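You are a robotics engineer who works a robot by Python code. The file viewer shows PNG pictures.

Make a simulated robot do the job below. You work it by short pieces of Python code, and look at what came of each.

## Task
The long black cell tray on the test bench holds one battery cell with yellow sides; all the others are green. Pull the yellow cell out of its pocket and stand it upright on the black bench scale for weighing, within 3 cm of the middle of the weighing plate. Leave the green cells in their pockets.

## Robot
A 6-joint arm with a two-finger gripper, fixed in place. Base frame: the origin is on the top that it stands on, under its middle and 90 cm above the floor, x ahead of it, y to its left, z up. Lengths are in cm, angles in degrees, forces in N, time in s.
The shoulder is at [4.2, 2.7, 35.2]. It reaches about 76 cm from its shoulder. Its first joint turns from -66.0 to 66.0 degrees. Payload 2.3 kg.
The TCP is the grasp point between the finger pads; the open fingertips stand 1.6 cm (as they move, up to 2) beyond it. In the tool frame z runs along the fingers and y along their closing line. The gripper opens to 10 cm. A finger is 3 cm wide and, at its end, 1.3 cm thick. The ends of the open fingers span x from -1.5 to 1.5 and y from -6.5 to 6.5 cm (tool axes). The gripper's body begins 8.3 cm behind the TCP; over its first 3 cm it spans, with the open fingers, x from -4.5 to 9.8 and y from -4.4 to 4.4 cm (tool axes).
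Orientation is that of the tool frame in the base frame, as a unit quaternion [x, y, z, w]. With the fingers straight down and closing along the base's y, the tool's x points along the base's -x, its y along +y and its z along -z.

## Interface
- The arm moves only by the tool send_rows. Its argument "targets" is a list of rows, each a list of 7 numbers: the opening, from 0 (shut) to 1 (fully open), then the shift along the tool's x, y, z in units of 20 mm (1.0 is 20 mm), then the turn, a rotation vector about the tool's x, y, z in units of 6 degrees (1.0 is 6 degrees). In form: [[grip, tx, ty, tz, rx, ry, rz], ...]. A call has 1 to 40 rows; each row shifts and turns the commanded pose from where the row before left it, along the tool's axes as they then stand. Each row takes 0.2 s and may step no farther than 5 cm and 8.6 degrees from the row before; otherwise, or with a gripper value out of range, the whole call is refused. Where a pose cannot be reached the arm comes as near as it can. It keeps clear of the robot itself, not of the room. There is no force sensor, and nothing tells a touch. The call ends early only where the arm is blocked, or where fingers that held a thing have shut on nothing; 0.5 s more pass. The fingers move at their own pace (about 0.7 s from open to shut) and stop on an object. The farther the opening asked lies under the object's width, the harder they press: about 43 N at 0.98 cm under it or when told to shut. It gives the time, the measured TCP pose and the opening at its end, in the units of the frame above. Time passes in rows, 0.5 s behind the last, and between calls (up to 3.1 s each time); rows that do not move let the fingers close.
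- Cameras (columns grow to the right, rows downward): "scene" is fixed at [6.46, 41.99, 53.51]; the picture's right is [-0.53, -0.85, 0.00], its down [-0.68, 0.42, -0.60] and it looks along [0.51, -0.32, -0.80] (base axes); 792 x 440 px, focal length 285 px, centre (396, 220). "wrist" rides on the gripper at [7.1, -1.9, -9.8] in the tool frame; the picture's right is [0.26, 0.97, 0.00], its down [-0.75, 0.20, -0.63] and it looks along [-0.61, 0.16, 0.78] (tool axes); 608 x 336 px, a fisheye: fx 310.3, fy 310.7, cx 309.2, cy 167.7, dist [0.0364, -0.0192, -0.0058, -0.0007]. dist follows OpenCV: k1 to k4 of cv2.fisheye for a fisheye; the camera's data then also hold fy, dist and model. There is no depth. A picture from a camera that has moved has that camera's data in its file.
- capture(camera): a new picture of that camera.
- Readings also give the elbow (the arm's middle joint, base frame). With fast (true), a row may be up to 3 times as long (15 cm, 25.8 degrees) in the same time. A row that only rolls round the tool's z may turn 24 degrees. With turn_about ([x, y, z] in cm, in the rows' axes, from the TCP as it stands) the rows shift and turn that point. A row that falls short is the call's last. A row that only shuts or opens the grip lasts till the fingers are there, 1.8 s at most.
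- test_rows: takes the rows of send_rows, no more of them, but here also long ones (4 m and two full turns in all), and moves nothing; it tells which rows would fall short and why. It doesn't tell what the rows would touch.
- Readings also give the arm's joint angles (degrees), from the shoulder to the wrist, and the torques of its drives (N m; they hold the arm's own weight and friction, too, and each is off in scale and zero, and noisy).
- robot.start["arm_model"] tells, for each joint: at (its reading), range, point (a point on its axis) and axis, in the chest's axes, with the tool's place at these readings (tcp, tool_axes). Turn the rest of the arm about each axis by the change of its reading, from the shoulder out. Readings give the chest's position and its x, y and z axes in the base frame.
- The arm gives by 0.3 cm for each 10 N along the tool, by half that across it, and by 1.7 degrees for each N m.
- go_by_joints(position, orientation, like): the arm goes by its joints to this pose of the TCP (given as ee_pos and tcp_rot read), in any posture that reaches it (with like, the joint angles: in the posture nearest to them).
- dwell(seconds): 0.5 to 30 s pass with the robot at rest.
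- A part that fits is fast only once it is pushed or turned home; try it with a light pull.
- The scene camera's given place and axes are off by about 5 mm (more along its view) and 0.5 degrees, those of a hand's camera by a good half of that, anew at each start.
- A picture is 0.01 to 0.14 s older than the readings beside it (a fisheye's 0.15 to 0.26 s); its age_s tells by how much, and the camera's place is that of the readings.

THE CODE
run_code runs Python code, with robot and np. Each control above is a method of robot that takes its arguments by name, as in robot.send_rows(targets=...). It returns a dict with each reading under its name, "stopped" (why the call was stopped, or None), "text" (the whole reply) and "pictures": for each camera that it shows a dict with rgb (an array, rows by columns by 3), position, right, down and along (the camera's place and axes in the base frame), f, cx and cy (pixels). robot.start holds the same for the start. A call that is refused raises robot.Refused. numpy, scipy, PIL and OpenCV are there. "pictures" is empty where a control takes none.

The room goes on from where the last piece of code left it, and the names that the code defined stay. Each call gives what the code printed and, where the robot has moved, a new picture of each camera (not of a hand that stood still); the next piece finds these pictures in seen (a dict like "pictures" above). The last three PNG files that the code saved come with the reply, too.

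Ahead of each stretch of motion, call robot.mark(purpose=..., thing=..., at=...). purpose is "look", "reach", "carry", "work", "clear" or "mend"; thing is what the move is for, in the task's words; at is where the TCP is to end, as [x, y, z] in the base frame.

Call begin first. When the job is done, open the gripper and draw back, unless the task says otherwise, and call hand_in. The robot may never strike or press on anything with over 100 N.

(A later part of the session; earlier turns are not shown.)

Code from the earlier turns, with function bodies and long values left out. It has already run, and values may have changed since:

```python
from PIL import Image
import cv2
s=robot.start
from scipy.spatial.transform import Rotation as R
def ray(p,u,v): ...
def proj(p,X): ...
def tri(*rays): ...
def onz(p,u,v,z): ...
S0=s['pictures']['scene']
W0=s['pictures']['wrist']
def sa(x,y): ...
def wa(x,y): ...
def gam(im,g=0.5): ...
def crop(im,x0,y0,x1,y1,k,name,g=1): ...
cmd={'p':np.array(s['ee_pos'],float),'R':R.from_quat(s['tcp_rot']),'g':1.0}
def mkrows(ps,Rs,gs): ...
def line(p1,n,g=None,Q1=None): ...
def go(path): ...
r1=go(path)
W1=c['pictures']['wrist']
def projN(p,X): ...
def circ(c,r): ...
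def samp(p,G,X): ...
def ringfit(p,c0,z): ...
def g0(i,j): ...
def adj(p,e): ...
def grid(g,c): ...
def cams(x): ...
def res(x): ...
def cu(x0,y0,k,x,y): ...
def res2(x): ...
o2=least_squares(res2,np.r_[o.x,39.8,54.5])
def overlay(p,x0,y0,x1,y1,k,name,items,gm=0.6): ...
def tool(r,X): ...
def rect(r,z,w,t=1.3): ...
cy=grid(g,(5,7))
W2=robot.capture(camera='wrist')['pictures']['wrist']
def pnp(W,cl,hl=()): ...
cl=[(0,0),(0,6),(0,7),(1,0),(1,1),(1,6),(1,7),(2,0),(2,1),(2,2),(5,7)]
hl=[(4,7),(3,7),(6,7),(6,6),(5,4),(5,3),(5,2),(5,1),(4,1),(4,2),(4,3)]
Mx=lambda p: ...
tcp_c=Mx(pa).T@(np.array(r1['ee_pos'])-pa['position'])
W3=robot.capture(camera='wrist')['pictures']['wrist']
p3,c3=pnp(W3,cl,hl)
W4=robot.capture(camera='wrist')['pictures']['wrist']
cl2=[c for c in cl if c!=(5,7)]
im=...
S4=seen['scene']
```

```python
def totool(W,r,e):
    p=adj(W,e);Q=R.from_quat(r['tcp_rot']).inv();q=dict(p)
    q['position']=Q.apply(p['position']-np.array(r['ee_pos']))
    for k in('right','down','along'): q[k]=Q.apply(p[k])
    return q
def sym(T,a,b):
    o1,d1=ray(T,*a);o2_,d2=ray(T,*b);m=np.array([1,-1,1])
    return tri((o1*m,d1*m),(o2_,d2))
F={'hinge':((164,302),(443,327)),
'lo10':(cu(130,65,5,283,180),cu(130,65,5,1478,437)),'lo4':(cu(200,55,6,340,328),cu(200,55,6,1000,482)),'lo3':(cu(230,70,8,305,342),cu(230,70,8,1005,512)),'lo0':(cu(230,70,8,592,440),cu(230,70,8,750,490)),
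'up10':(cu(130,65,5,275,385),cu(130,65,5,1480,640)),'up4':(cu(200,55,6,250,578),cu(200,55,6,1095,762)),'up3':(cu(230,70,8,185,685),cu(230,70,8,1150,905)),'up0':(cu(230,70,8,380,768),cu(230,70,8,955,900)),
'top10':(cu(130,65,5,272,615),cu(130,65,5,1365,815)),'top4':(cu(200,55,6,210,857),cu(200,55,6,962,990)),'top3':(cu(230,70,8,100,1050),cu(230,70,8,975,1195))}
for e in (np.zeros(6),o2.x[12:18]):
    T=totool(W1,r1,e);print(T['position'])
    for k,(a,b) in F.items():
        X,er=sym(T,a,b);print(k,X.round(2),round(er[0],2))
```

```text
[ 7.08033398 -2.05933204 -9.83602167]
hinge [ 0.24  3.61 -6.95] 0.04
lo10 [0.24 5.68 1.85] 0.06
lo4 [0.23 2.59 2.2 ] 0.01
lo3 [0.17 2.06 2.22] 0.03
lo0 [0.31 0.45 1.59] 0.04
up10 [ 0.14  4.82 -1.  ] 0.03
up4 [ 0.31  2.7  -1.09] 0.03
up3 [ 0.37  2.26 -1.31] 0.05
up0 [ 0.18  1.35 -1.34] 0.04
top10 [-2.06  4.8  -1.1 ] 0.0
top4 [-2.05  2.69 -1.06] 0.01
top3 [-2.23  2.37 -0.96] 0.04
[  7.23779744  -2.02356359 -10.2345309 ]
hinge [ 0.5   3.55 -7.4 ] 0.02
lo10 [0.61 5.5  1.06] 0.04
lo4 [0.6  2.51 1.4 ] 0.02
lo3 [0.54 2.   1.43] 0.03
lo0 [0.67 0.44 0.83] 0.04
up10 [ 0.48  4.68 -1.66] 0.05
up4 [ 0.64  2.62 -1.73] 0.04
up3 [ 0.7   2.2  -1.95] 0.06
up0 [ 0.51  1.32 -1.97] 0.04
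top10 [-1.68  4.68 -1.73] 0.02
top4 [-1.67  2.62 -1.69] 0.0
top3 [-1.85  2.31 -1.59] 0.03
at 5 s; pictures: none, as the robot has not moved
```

```python
robot.mark(purpose='mend',thing='yellow cell',at=[25.75,36.5,9.6])
p0=cmd['p'].copy()
ps=[p0+d for d in np.array([[0,0,.4],[.05,0,.5],[.08,0,.25],[.08,0,-.05],[.08,0,-.28]])]
r5=go((ps,[cmd['R']]*5,[0.27]*5))
W5=robot.capture(camera='wrist')['pictures']['wrist']
hl2=[h for h in hl if h!=(4,7)]+[(6,5),(6,4),(6,3),(6,2)]
def where(W):
    p,cc=pnp(W,cl2,hl2);print('tcp',(p['position']+Mx(p)@tcp_c).round(2),round(cc,1));return p
p5=where(W5);print(ringfit(p5,cy[:2],cy[2]),cy)
crop(W5['rgb'],230,70,390,210,8,'a.png',0.6)
```

```text
clock: 6.4
ee_pos: [25.66, 36.36, 9.75]
tcp_rot: [-0.001, 1.0, 0.001, 0.0]
width: 2.69
joint angles: [-54.7, 53.1, 0.0, 97.5, 0.2, 29.3, 54.5]
joint torques: [0.1, -3.99, -0.14, -2.65, 0.3, -1.85, -0.07]
elbow: [17.47, 24.72, 50.78]
joints allow a turn about the tool's z of: [110.0, -220.0]
chest position: [-0.13, -0.1, 35.22]
chest axes: [[1.0, 0.0, 0.0001], [0.0, 1.0, 0.0002], [-0.0001, -0.0002, 1.0]]
tcp [25.51 36.48  9.67] 23.4
(array([25.59230352, 36.50845647]), np.float64(27.116463823560146)) [25.61290555 36.53678346  8.24338185]
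at 6 s; pictures: scene, wrist, a.png
```

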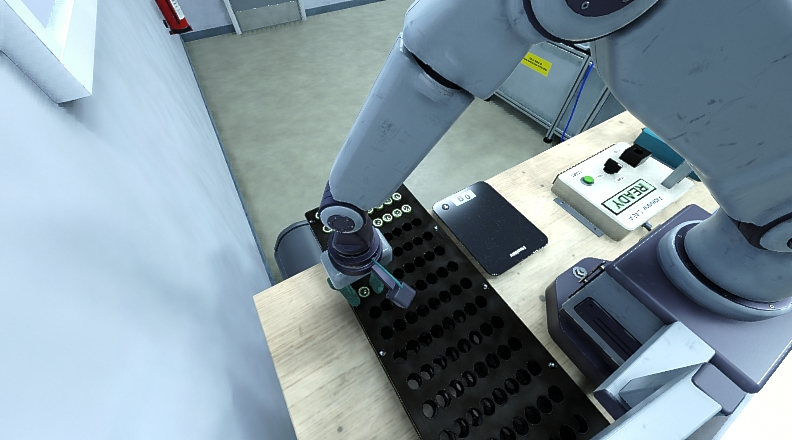

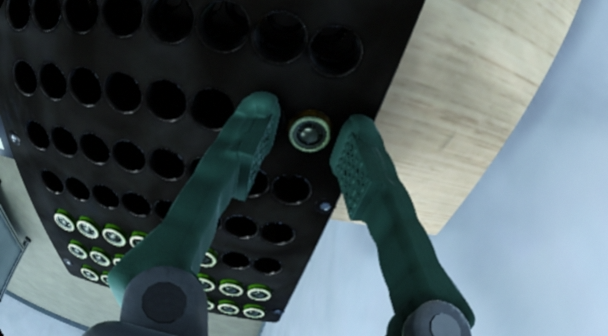

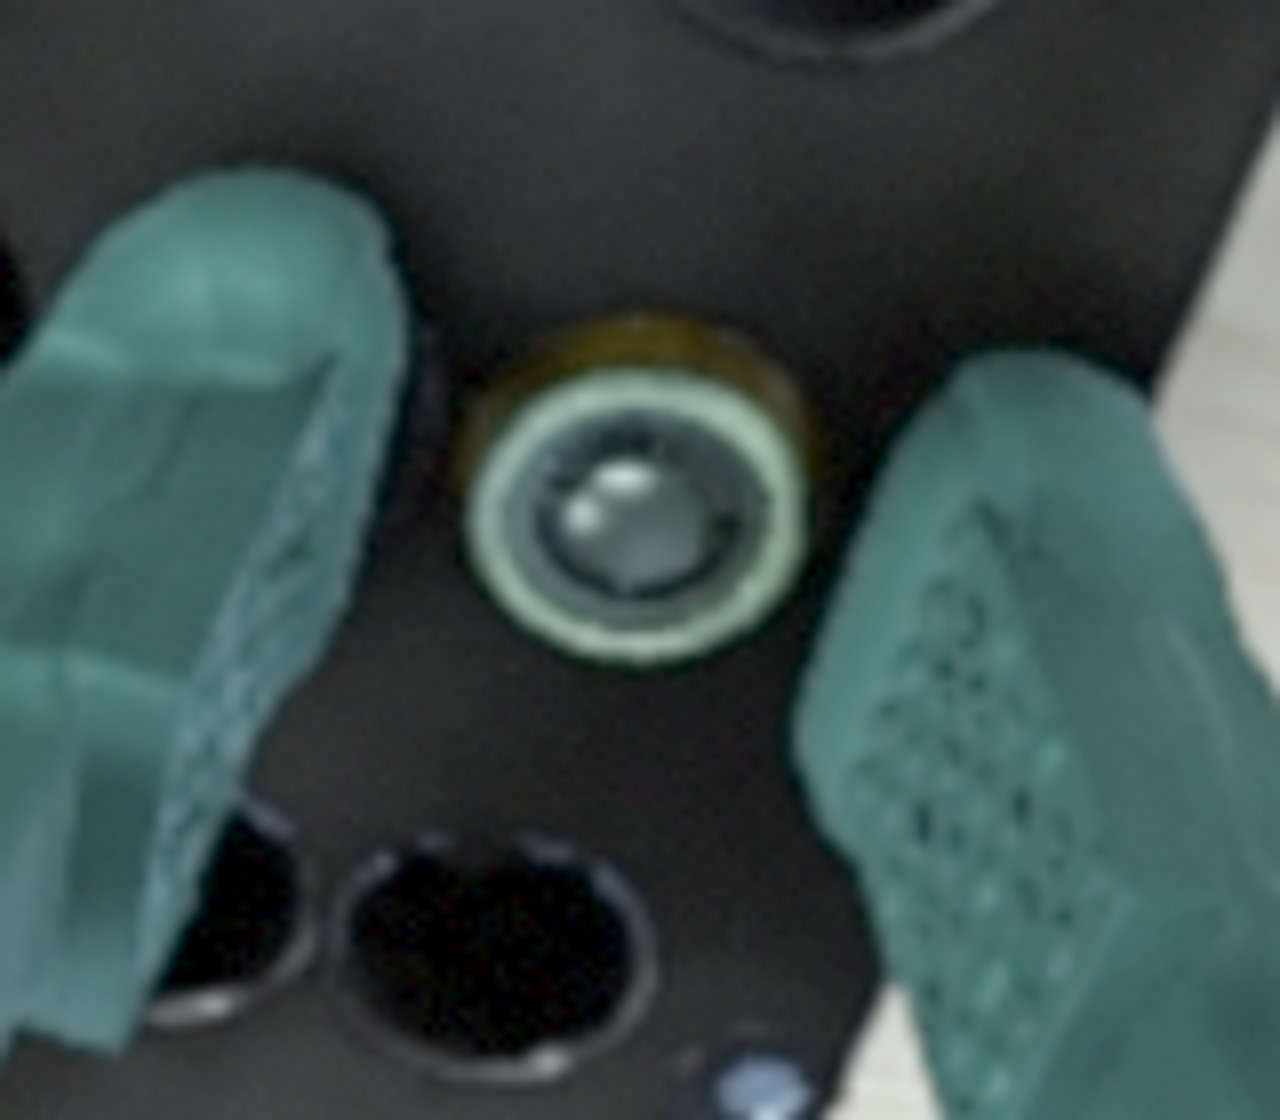

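```python
robot.mark(purpose='mend',thing='yellow cell',at=[25.7,36.45,9.7])
r6=go(([cmd['p']]*3,[cmd['R']]*3,[0.237,0.205,0.173]))
W6=robot.capture(camera='wrist')['pictures']['wrist']
p6=where(W6)
crop(W6['rgb'],230,70,390,210,8,'a.png',0.6)
```

```text
clock: 7.8
ee_pos: [25.84, 36.5, 9.79]
tcp_rot: [-0.001, 1.0, 0.005, 0.0]
width: 1.75
joint angles: [-54.6, 53.2, 0.0, 97.4, 0.8, 28.9, 53.9]
joint torques: [1.06, -5.7, -0.19, -1.46, -0.35, -0.36, -0.11]
elbow: [17.52, 24.58, 50.96]
joints allow a turn about the tool's z of: [110.0, -220.0]
chest position: [-0.13, -0.1, 35.22]
chest axes: [[1.0, 0.0, 0.0001], [0.0, 1.0, 0.0001], [-0.0001, -0.0001, 1.0]]
tcp [25.56 36.64  9.6 ] 16.3
at 8 s; pictures: scene, wrist, a.png
```

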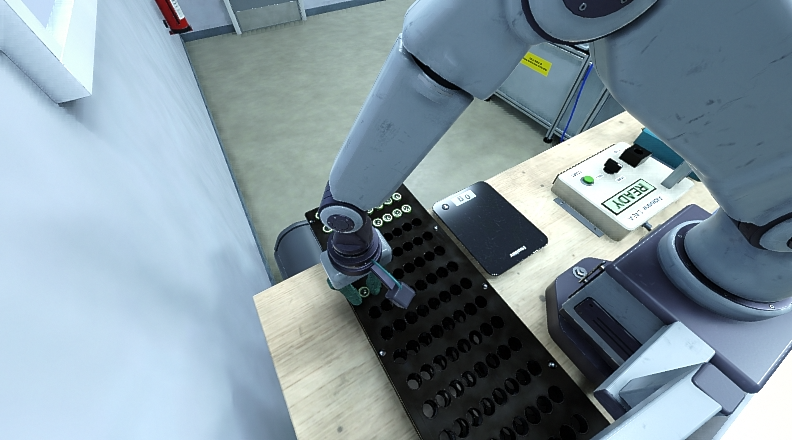

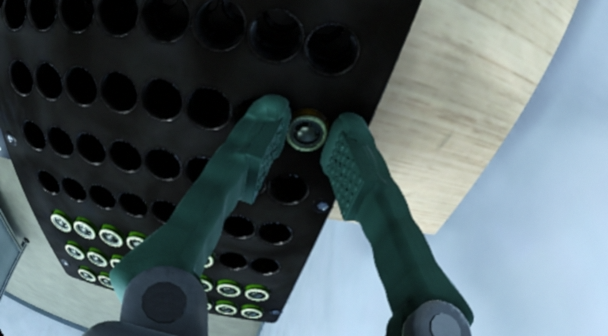

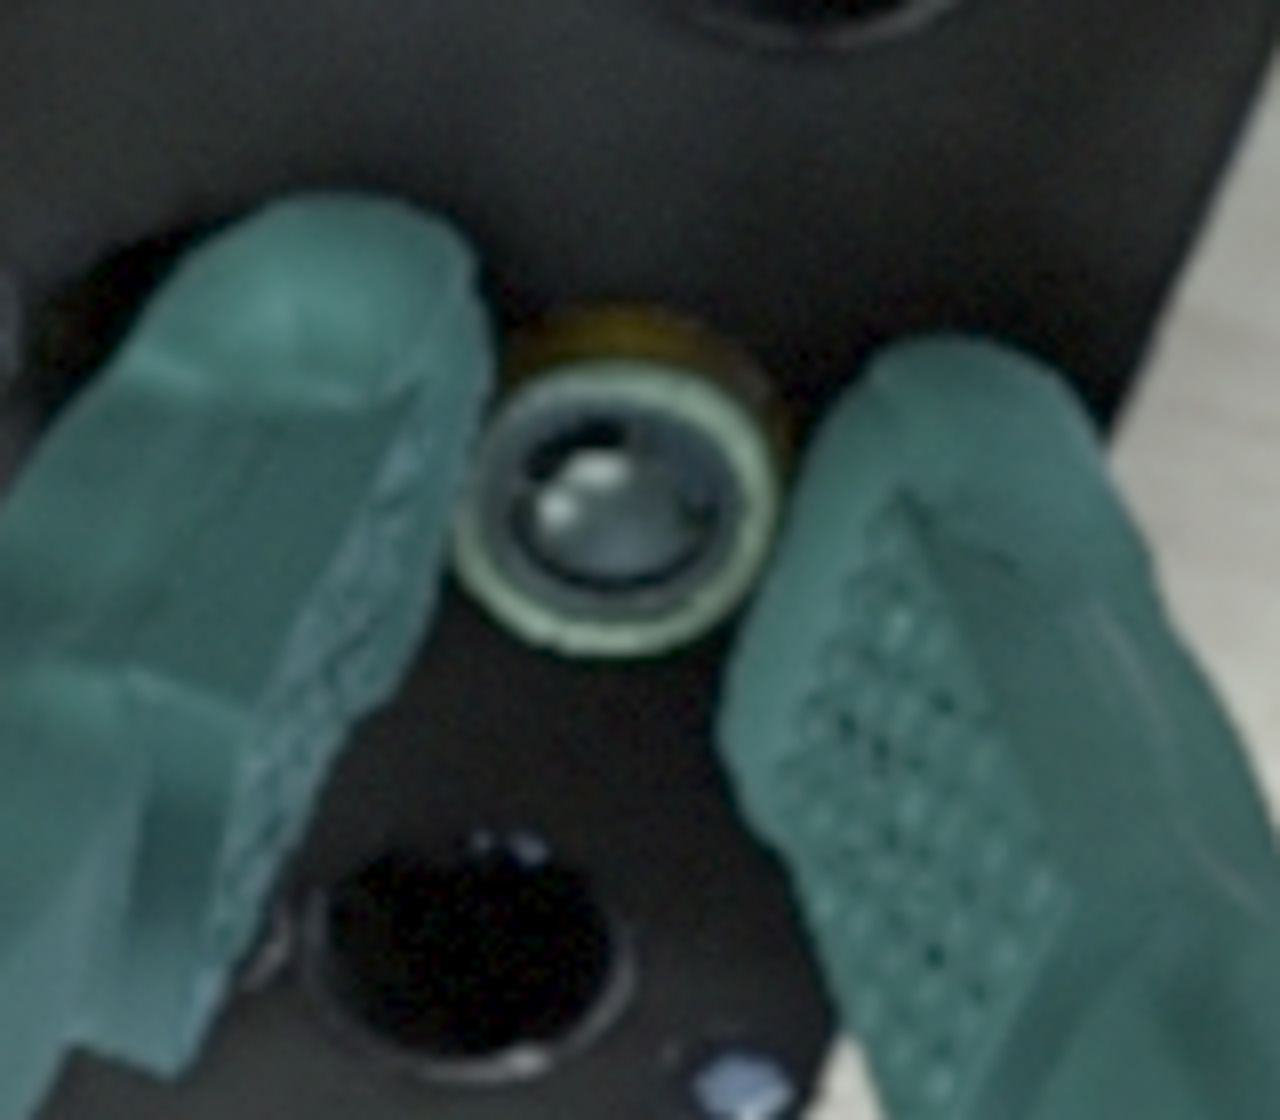

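```python
r7=go(([cmd['p']],[cmd['R']],[0.141]))
W7=robot.capture(camera='wrist')['pictures']['wrist']
p7=where(W7)
crop(W7['rgb'],230,70,390,210,8,'a.png',0.6)
```

```text
clock: 8.4
ee_pos: [25.72, 36.58, 9.8]
tcp_rot: [0.0, 1.0, 0.002, 0.0]
width: 1.24
joint angles: [-54.8, 53.2, 0.0, 97.0, 0.1, 29.7, 54.7]
joint torques: [0.29, -4.16, -0.15, -0.17, 0.08, 0.01, -0.13]
elbow: [17.2, 24.86, 50.95]
joints allow a turn about the tool's z of: [110.0, -220.0]
chest position: [-0.13, -0.1, 35.22]
chest axes: [[1.0, 0.0, 0.0001], [0.0, 1.0, 0.0001], [-0.0001, -0.0001, 1.0]]
tcp [25.58 36.69  9.66] 24.7
at 8 s; pictures: scene, wrist, a.png
```

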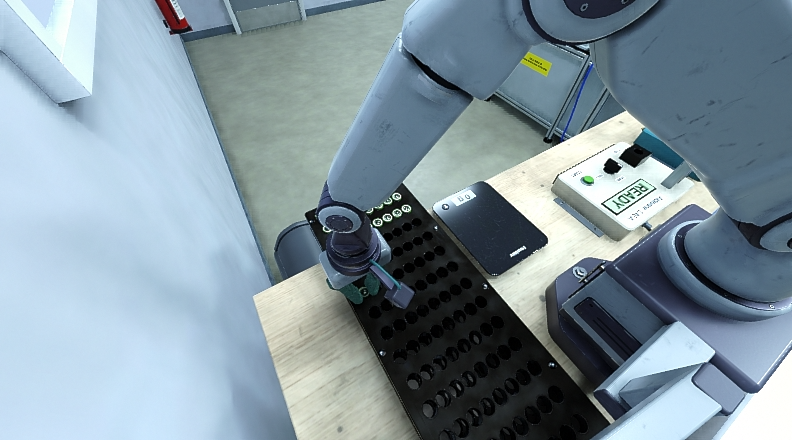

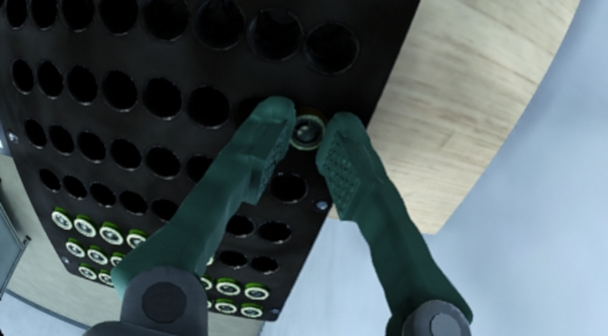

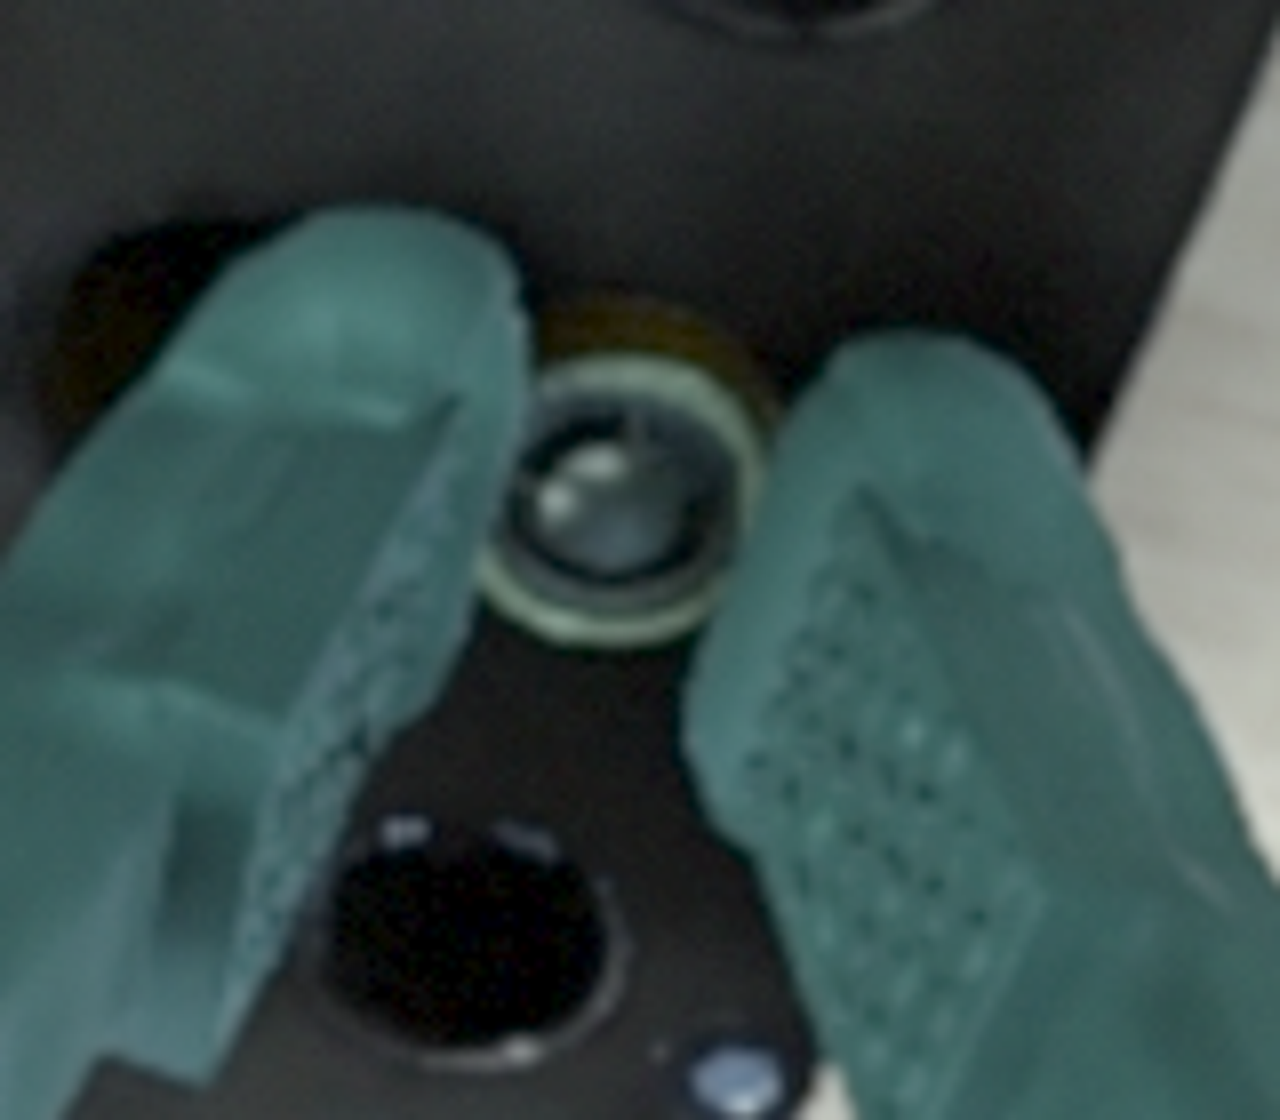

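```python
def avg(cam,n=8):
    ps=[robot.capture(camera=cam)['pictures'][cam] for _ in range(n)]
    q=dict(ps[0]);q['rgb']=np.mean([p['rgb'].astype(float) for p in ps],0);return q
W7a=avg('wrist');S7a=avg('scene')
crop(W7a['rgb'],230,80,390,230,9,'a.png',0.5)
def boost(im,x0,y0,x1,y1,k,name,mx=80):
    a=np.clip(im[y0:y1,x0:x1]/mx,0,1)**0.6*255
    Image.fromarray(a.astype(np.uint8)).resize((int((x1-x0)*k),int((y1-y0)*k)),Image.BICUBIC).save(name)
boost(S7a['rgb'],340,300,560,440,7,'b.png')
boost(W7a['rgb'],0,0,440,336,3.5,'c.png')
```

```text
at 8 s; pictures: a.png, b.png, c.png
```

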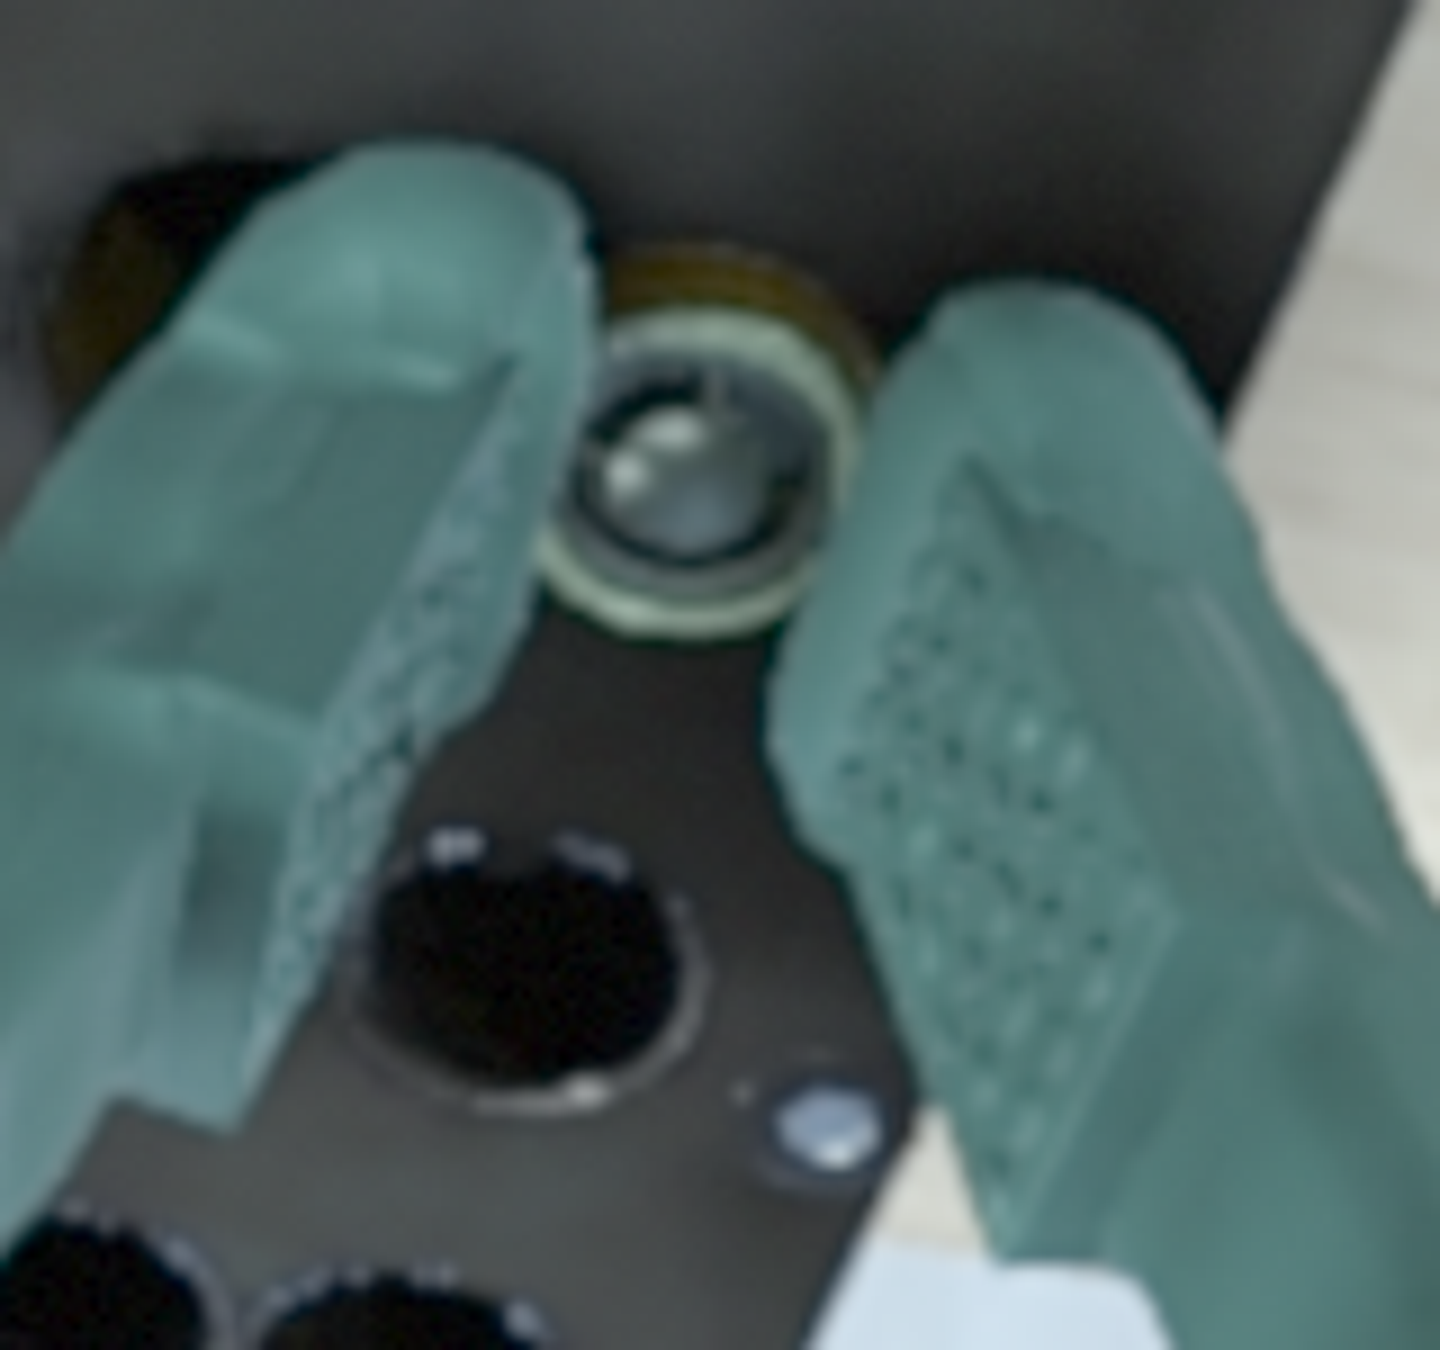

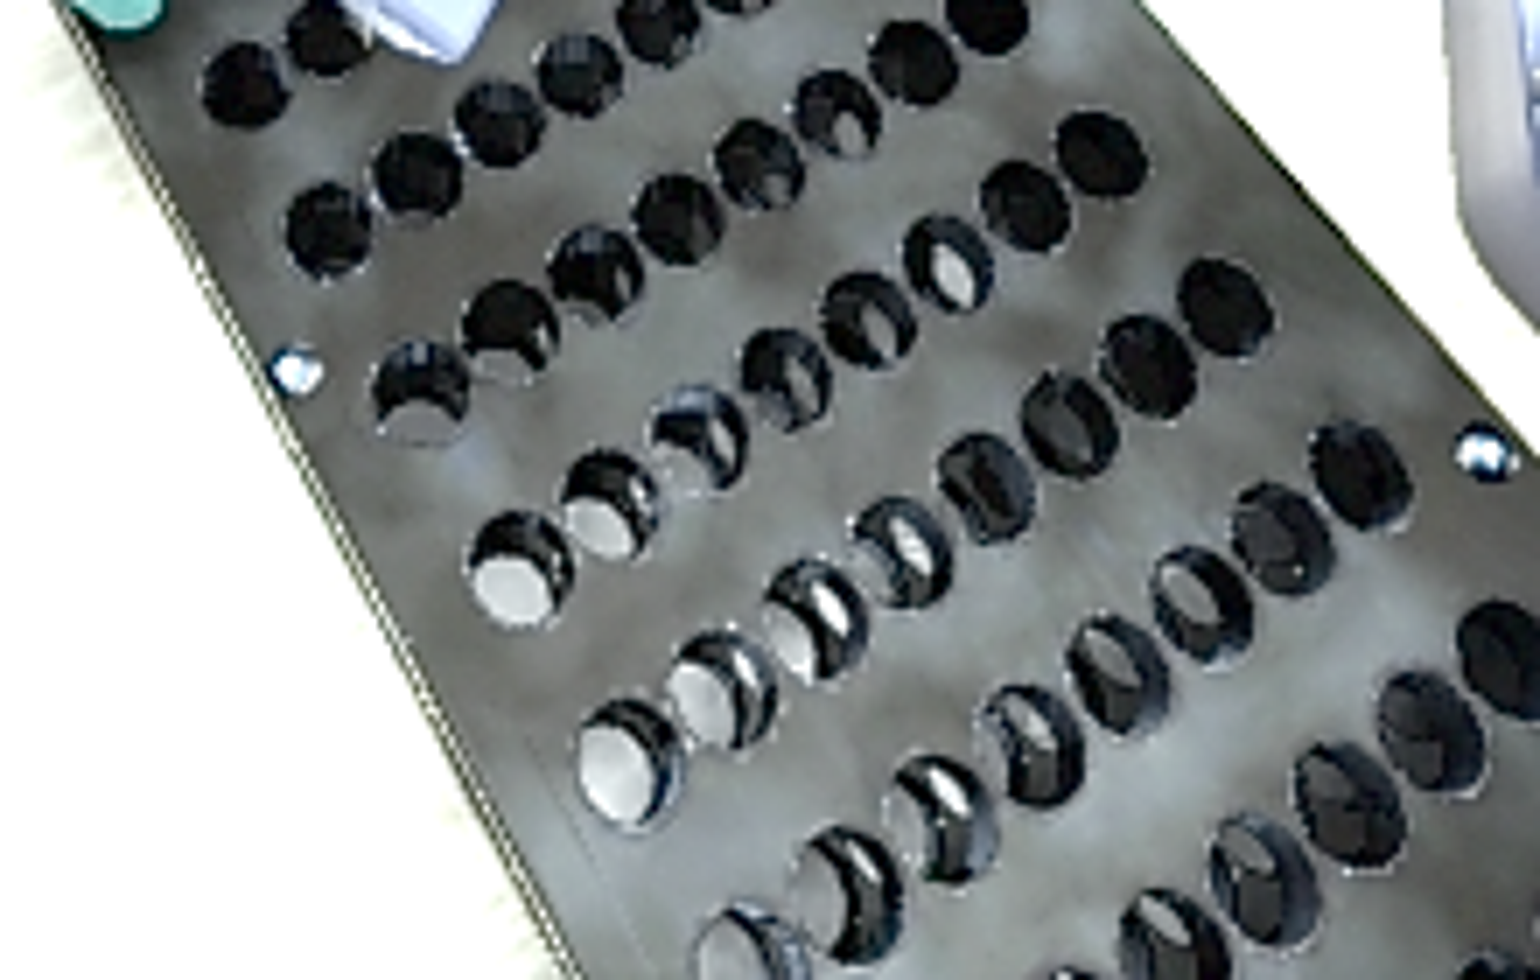

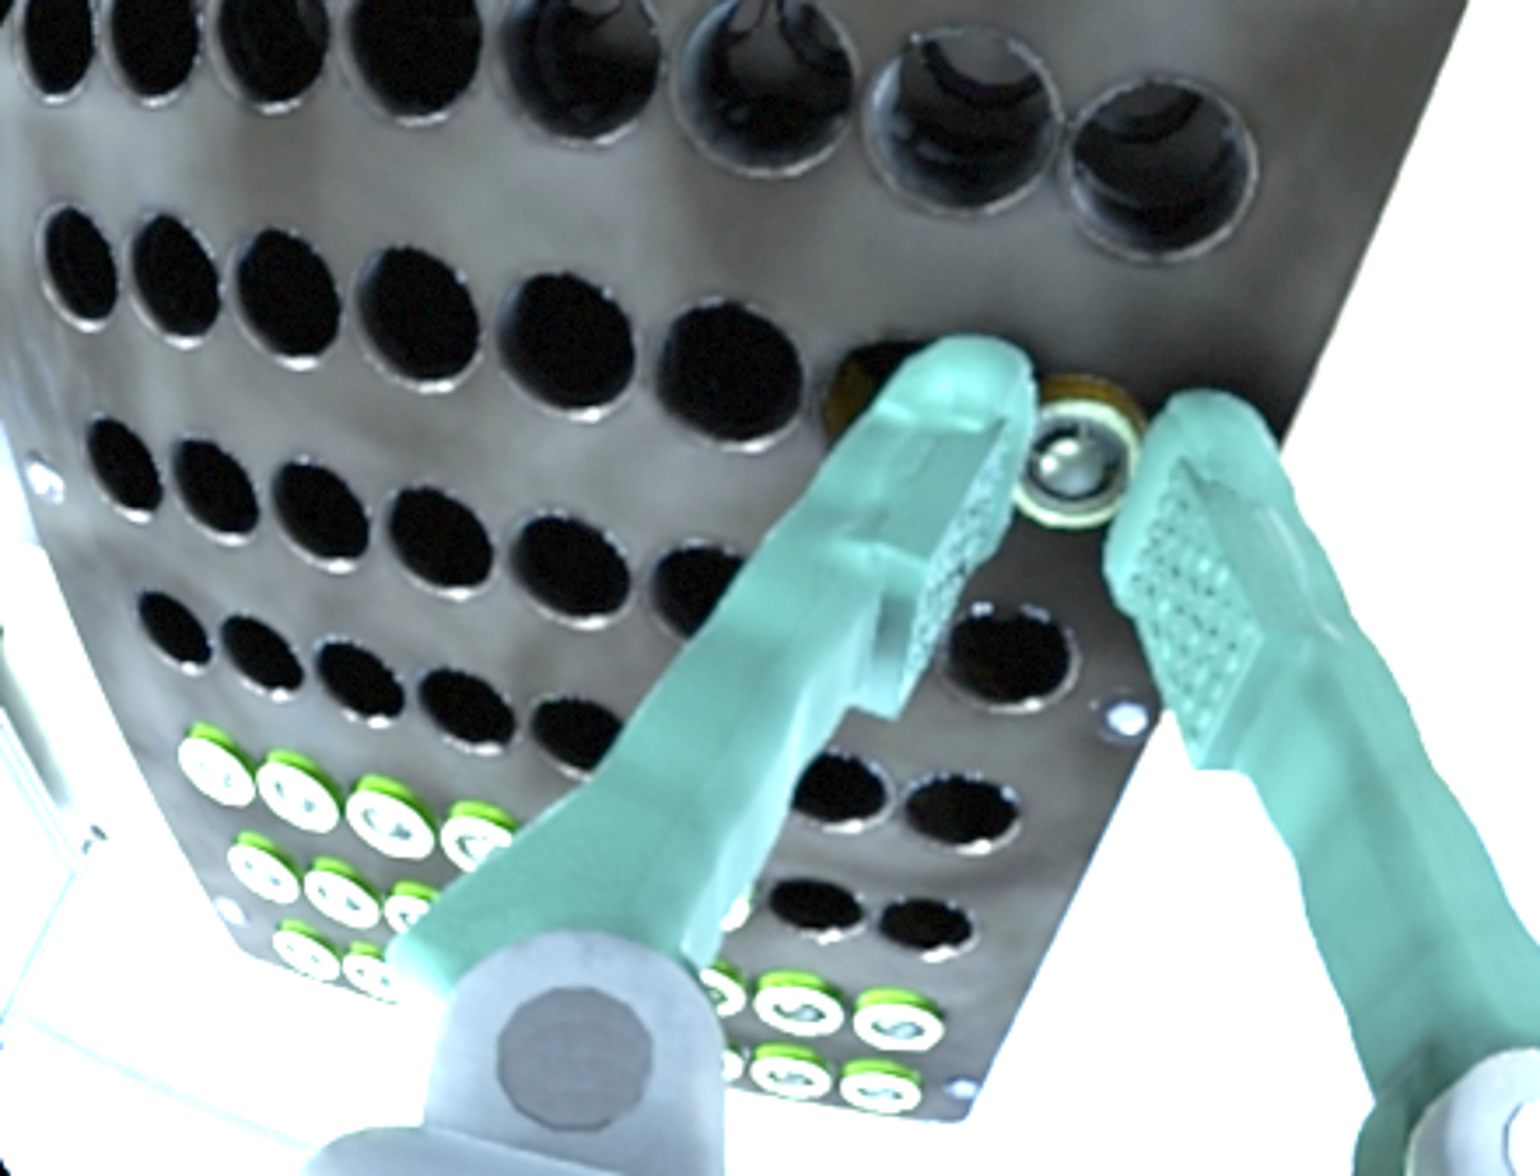

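```python
T0=totool(W0,s,o2.x[12:18]);TS=totool(S0,s,o2.x[6:12])
print('cam',T0['position'])
for a,b in (((432,380),(443,327)),((885,205),(164,302))):
    print(tri(ray(TS,*cu(335,110,12,*a)),ray(T0,*b)))
print('pad up +y',tri(ray(TS,*cu(335,110,12,380,740)),ray(T0,*cu(130,65,5,1480,640))))
print('pad top -y',tri(ray(TS,*cu(335,110,12,860,425)),ray(T0,*cu(130,65,5,272,615))))
F2={'apex3':(cu(230,70,8,270,162),cu(230,70,8,1105,358)),'apex1':(cu(230,80,9,465,143),cu(230,80,9,1075,283)),
'notch1':(cu(230,80,9,585,245),cu(230,80,9,925,325)),'lo1':(cu(230,80,9,515,358),cu(230,80,9,968,455)),'up1':(cu(230,80,9,318,735),cu(230,80,9,1178,915)),'top1':(cu(230,80,9,235,1133),cu(230,80,9,1000,1263)),
'far1':(cu(230,80,9,440,738),cu(230,80,9,845,872))}
T=totool(W1,r1,o2.x[12:18])
for k,(a,b) in F2.items():
    X,er=sym(T,a,b);print(k,X.round(2),round(er[0],2))
def stretch(im,x0,y0,x1,y1,k,name,lo=20,hi=110):
    a=np.clip((im[y0:y1,x0:x1,1].astype(np.float32)-lo)/(hi-lo),0,1)
    a=cv2.resize(a,None,fx=k,fy=k,interpolation=cv2.INTER_CUBIC);Image.fromarray((np.clip(a,0,1)*255).astype(np.uint8)).save(name)
stretch(W7a['rgb'],235,90,385,225,10,'a.png',15,95)
stretch(W1['rgb'],210,80,410,225,8,'b.png',25,125)
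crop(S7a['rgb'],340,265,390,310,22,'c.png',0.6)
```

```text
cam [  7.31714618  -2.08240937 -10.13429638]
(array([ 1.2161518 ,  2.99710936, -7.47033392]), [0.05652809316227282, 0.05652809316227453])
(array([ 1.35637277, -3.4037367 , -7.59562486]), [0.06615742338724011, 0.0661574233872454])
pad up +y (array([ 1.00534656,  4.16315031, -2.05147831]), [0.07717098094080638, 0.07717098094080535])
pad top -y (array([-0.89385198, -4.57678069, -2.1869619 ]), [0.06346295823173663, 0.06346295823173739])
apex3 [1.32 2.39 1.96] 0.0
apex1 [1.14 1.57 2.18] 0.01
notch1 [0.78 0.88 2.07] 0.0
lo1 [0.5  1.13 1.34] 0.01
up1 [ 0.54  1.76 -1.88] 0.02
top1 [-1.68  1.75 -1.88] 0.01
far1 [-1.42  1.07  0.56] 0.13
at 8 s; pictures: a.png, b.png, c.png
```

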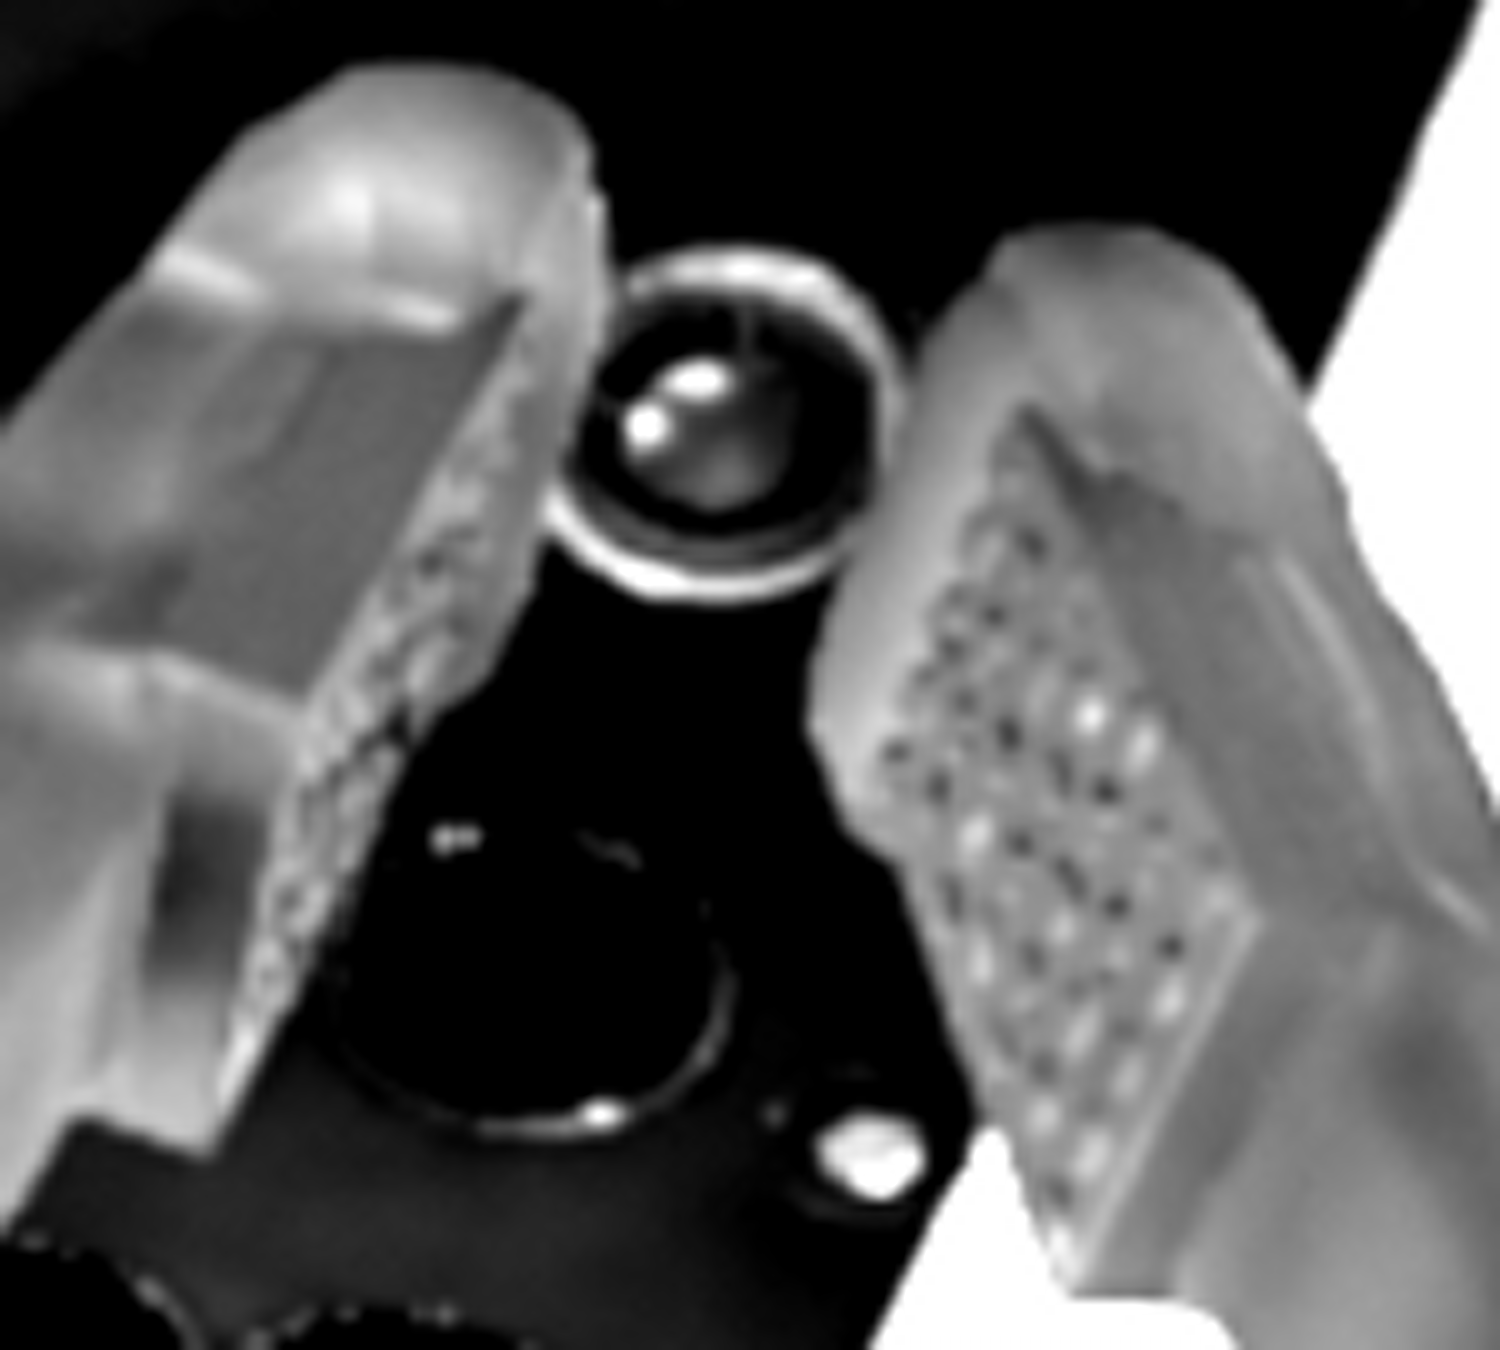

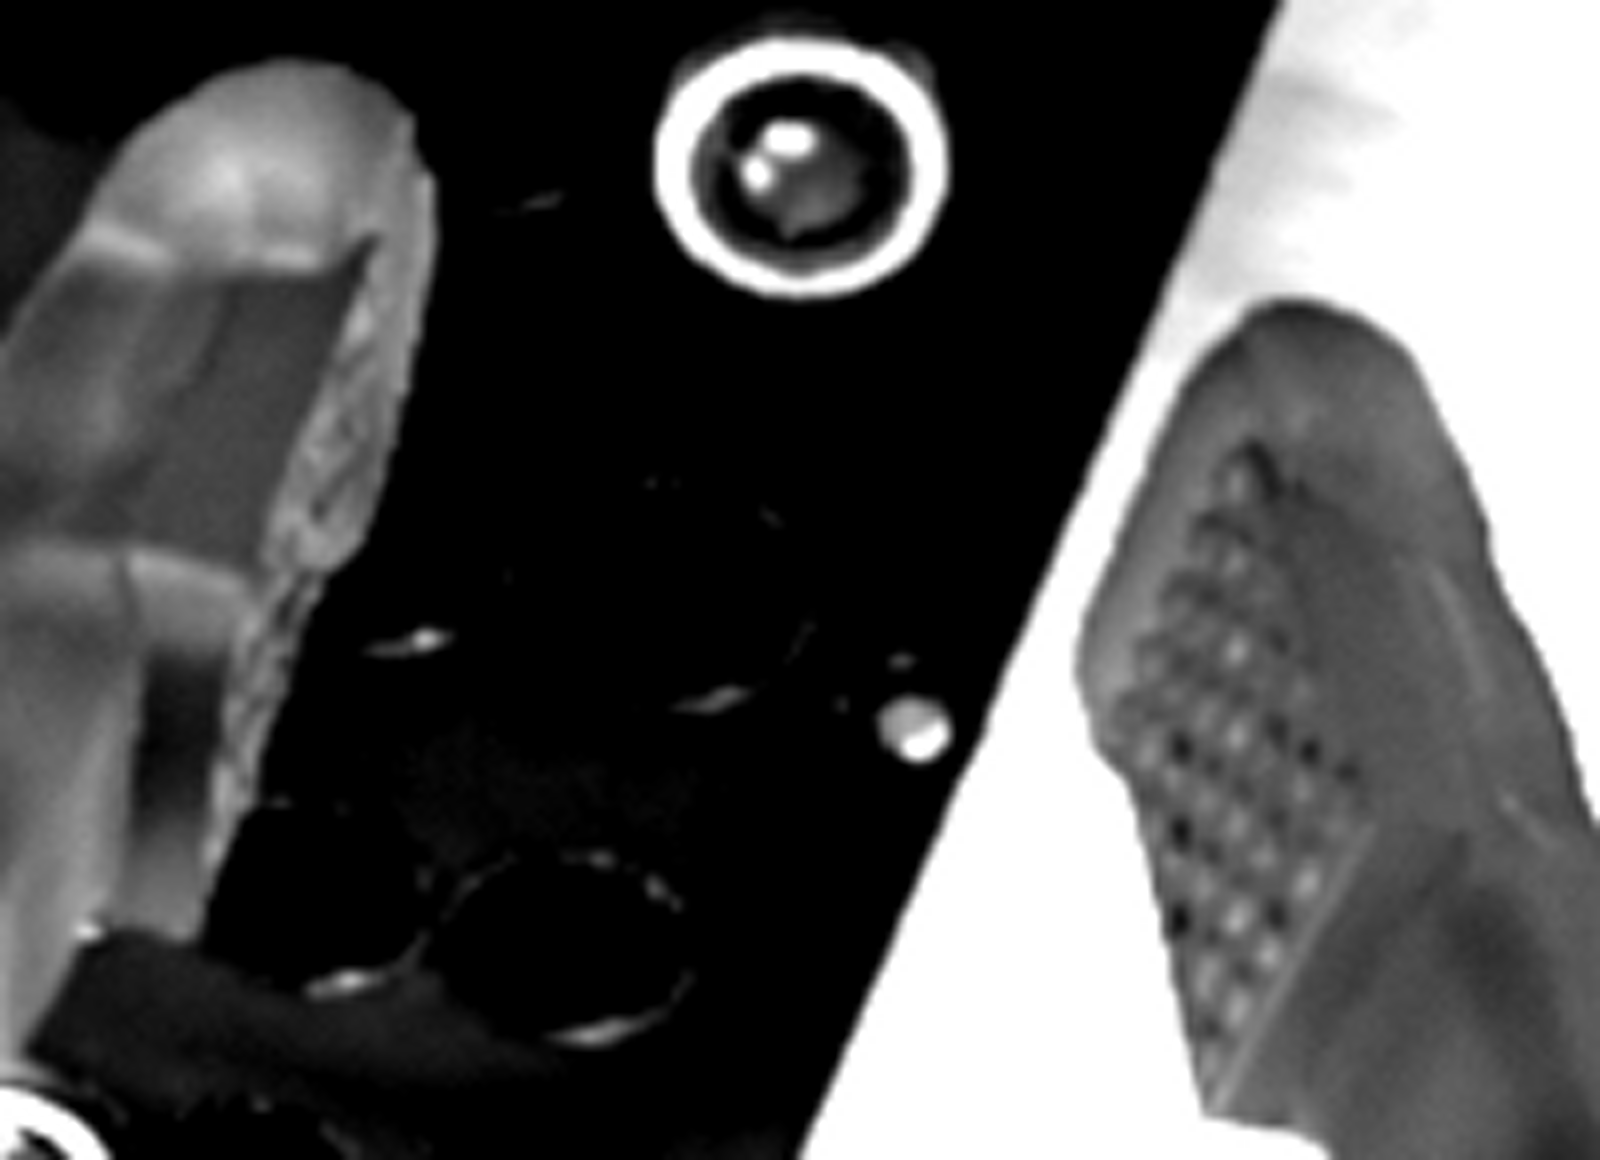

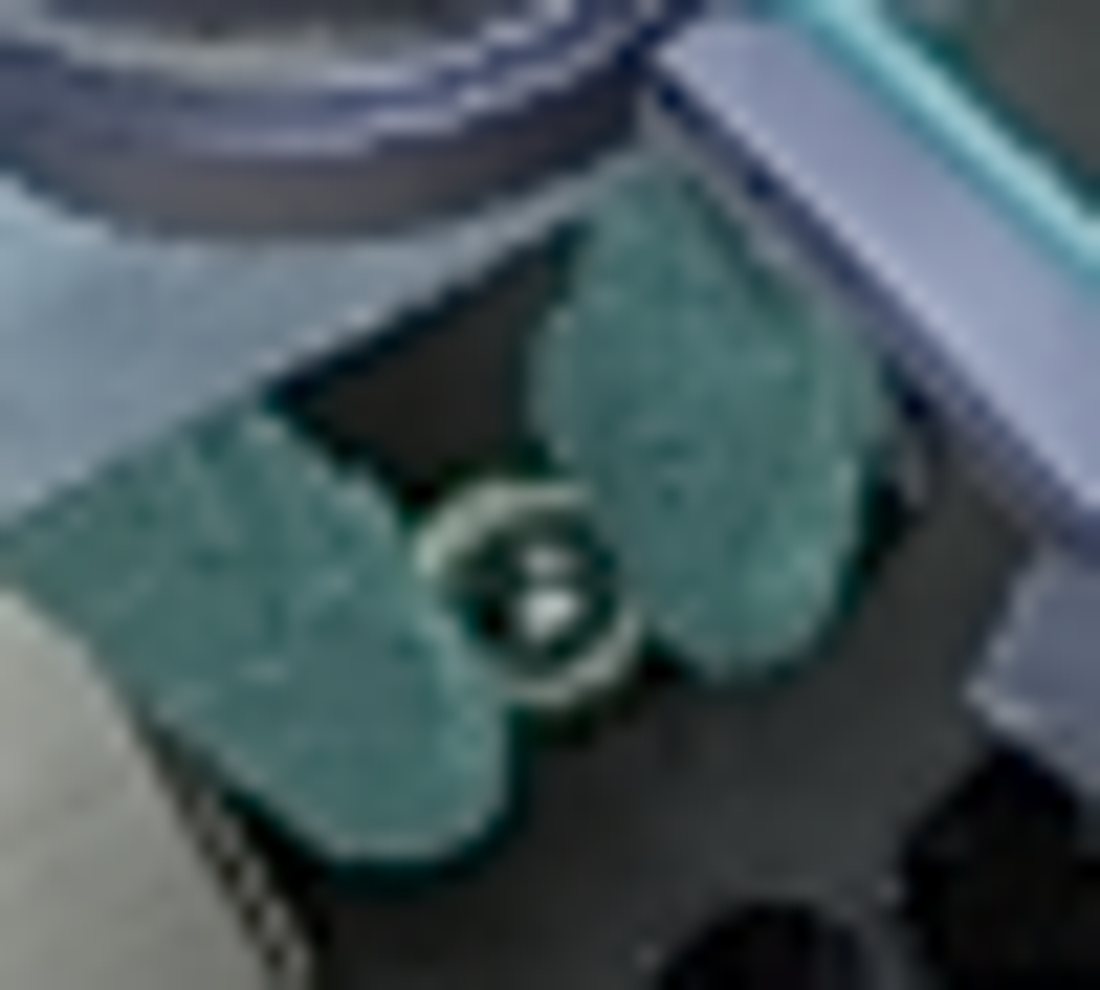

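```python
robot.mark(purpose='work',thing='yellow cell',at=[25.75,36.6,10.8])
r8=go(line(cmd['p']+[0.0,0.18,1.55],8))
W8=robot.capture(camera='wrist')['pictures']['wrist']
p8=where(W8);print(cmd['p'])
crop(W8['rgb'],230,70,390,210,8,'a.png',0.6)
```

```text
clock: 10.3
ee_pos: [25.98, 36.55, 10.79]
tcp_rot: [0.0, 1.0, 0.002, 0.0]
width: 1.47
joint angles: [-54.7, 51.7, 0.0, 97.2, 0.1, 31.0, 54.7]
joint torques: [0.2, -12.65, -0.11, -2.18, 0.01, 0.08, -0.11]
elbow: [17.16, 24.3, 51.36]
joints allow a turn about the tool's z of: [110.0, -220.0]
chest position: [-0.13, -0.1, 35.22]
chest axes: [[1.0, 0.0, 0.0], [0.0, 1.0, 0.0], [0.0, 0.0, 1.0]]
tcp [25.64 36.67 10.58] 16.5
[25.8  36.65 10.8 ]
at 10 s; pictures: scene, wrist, a.png
```

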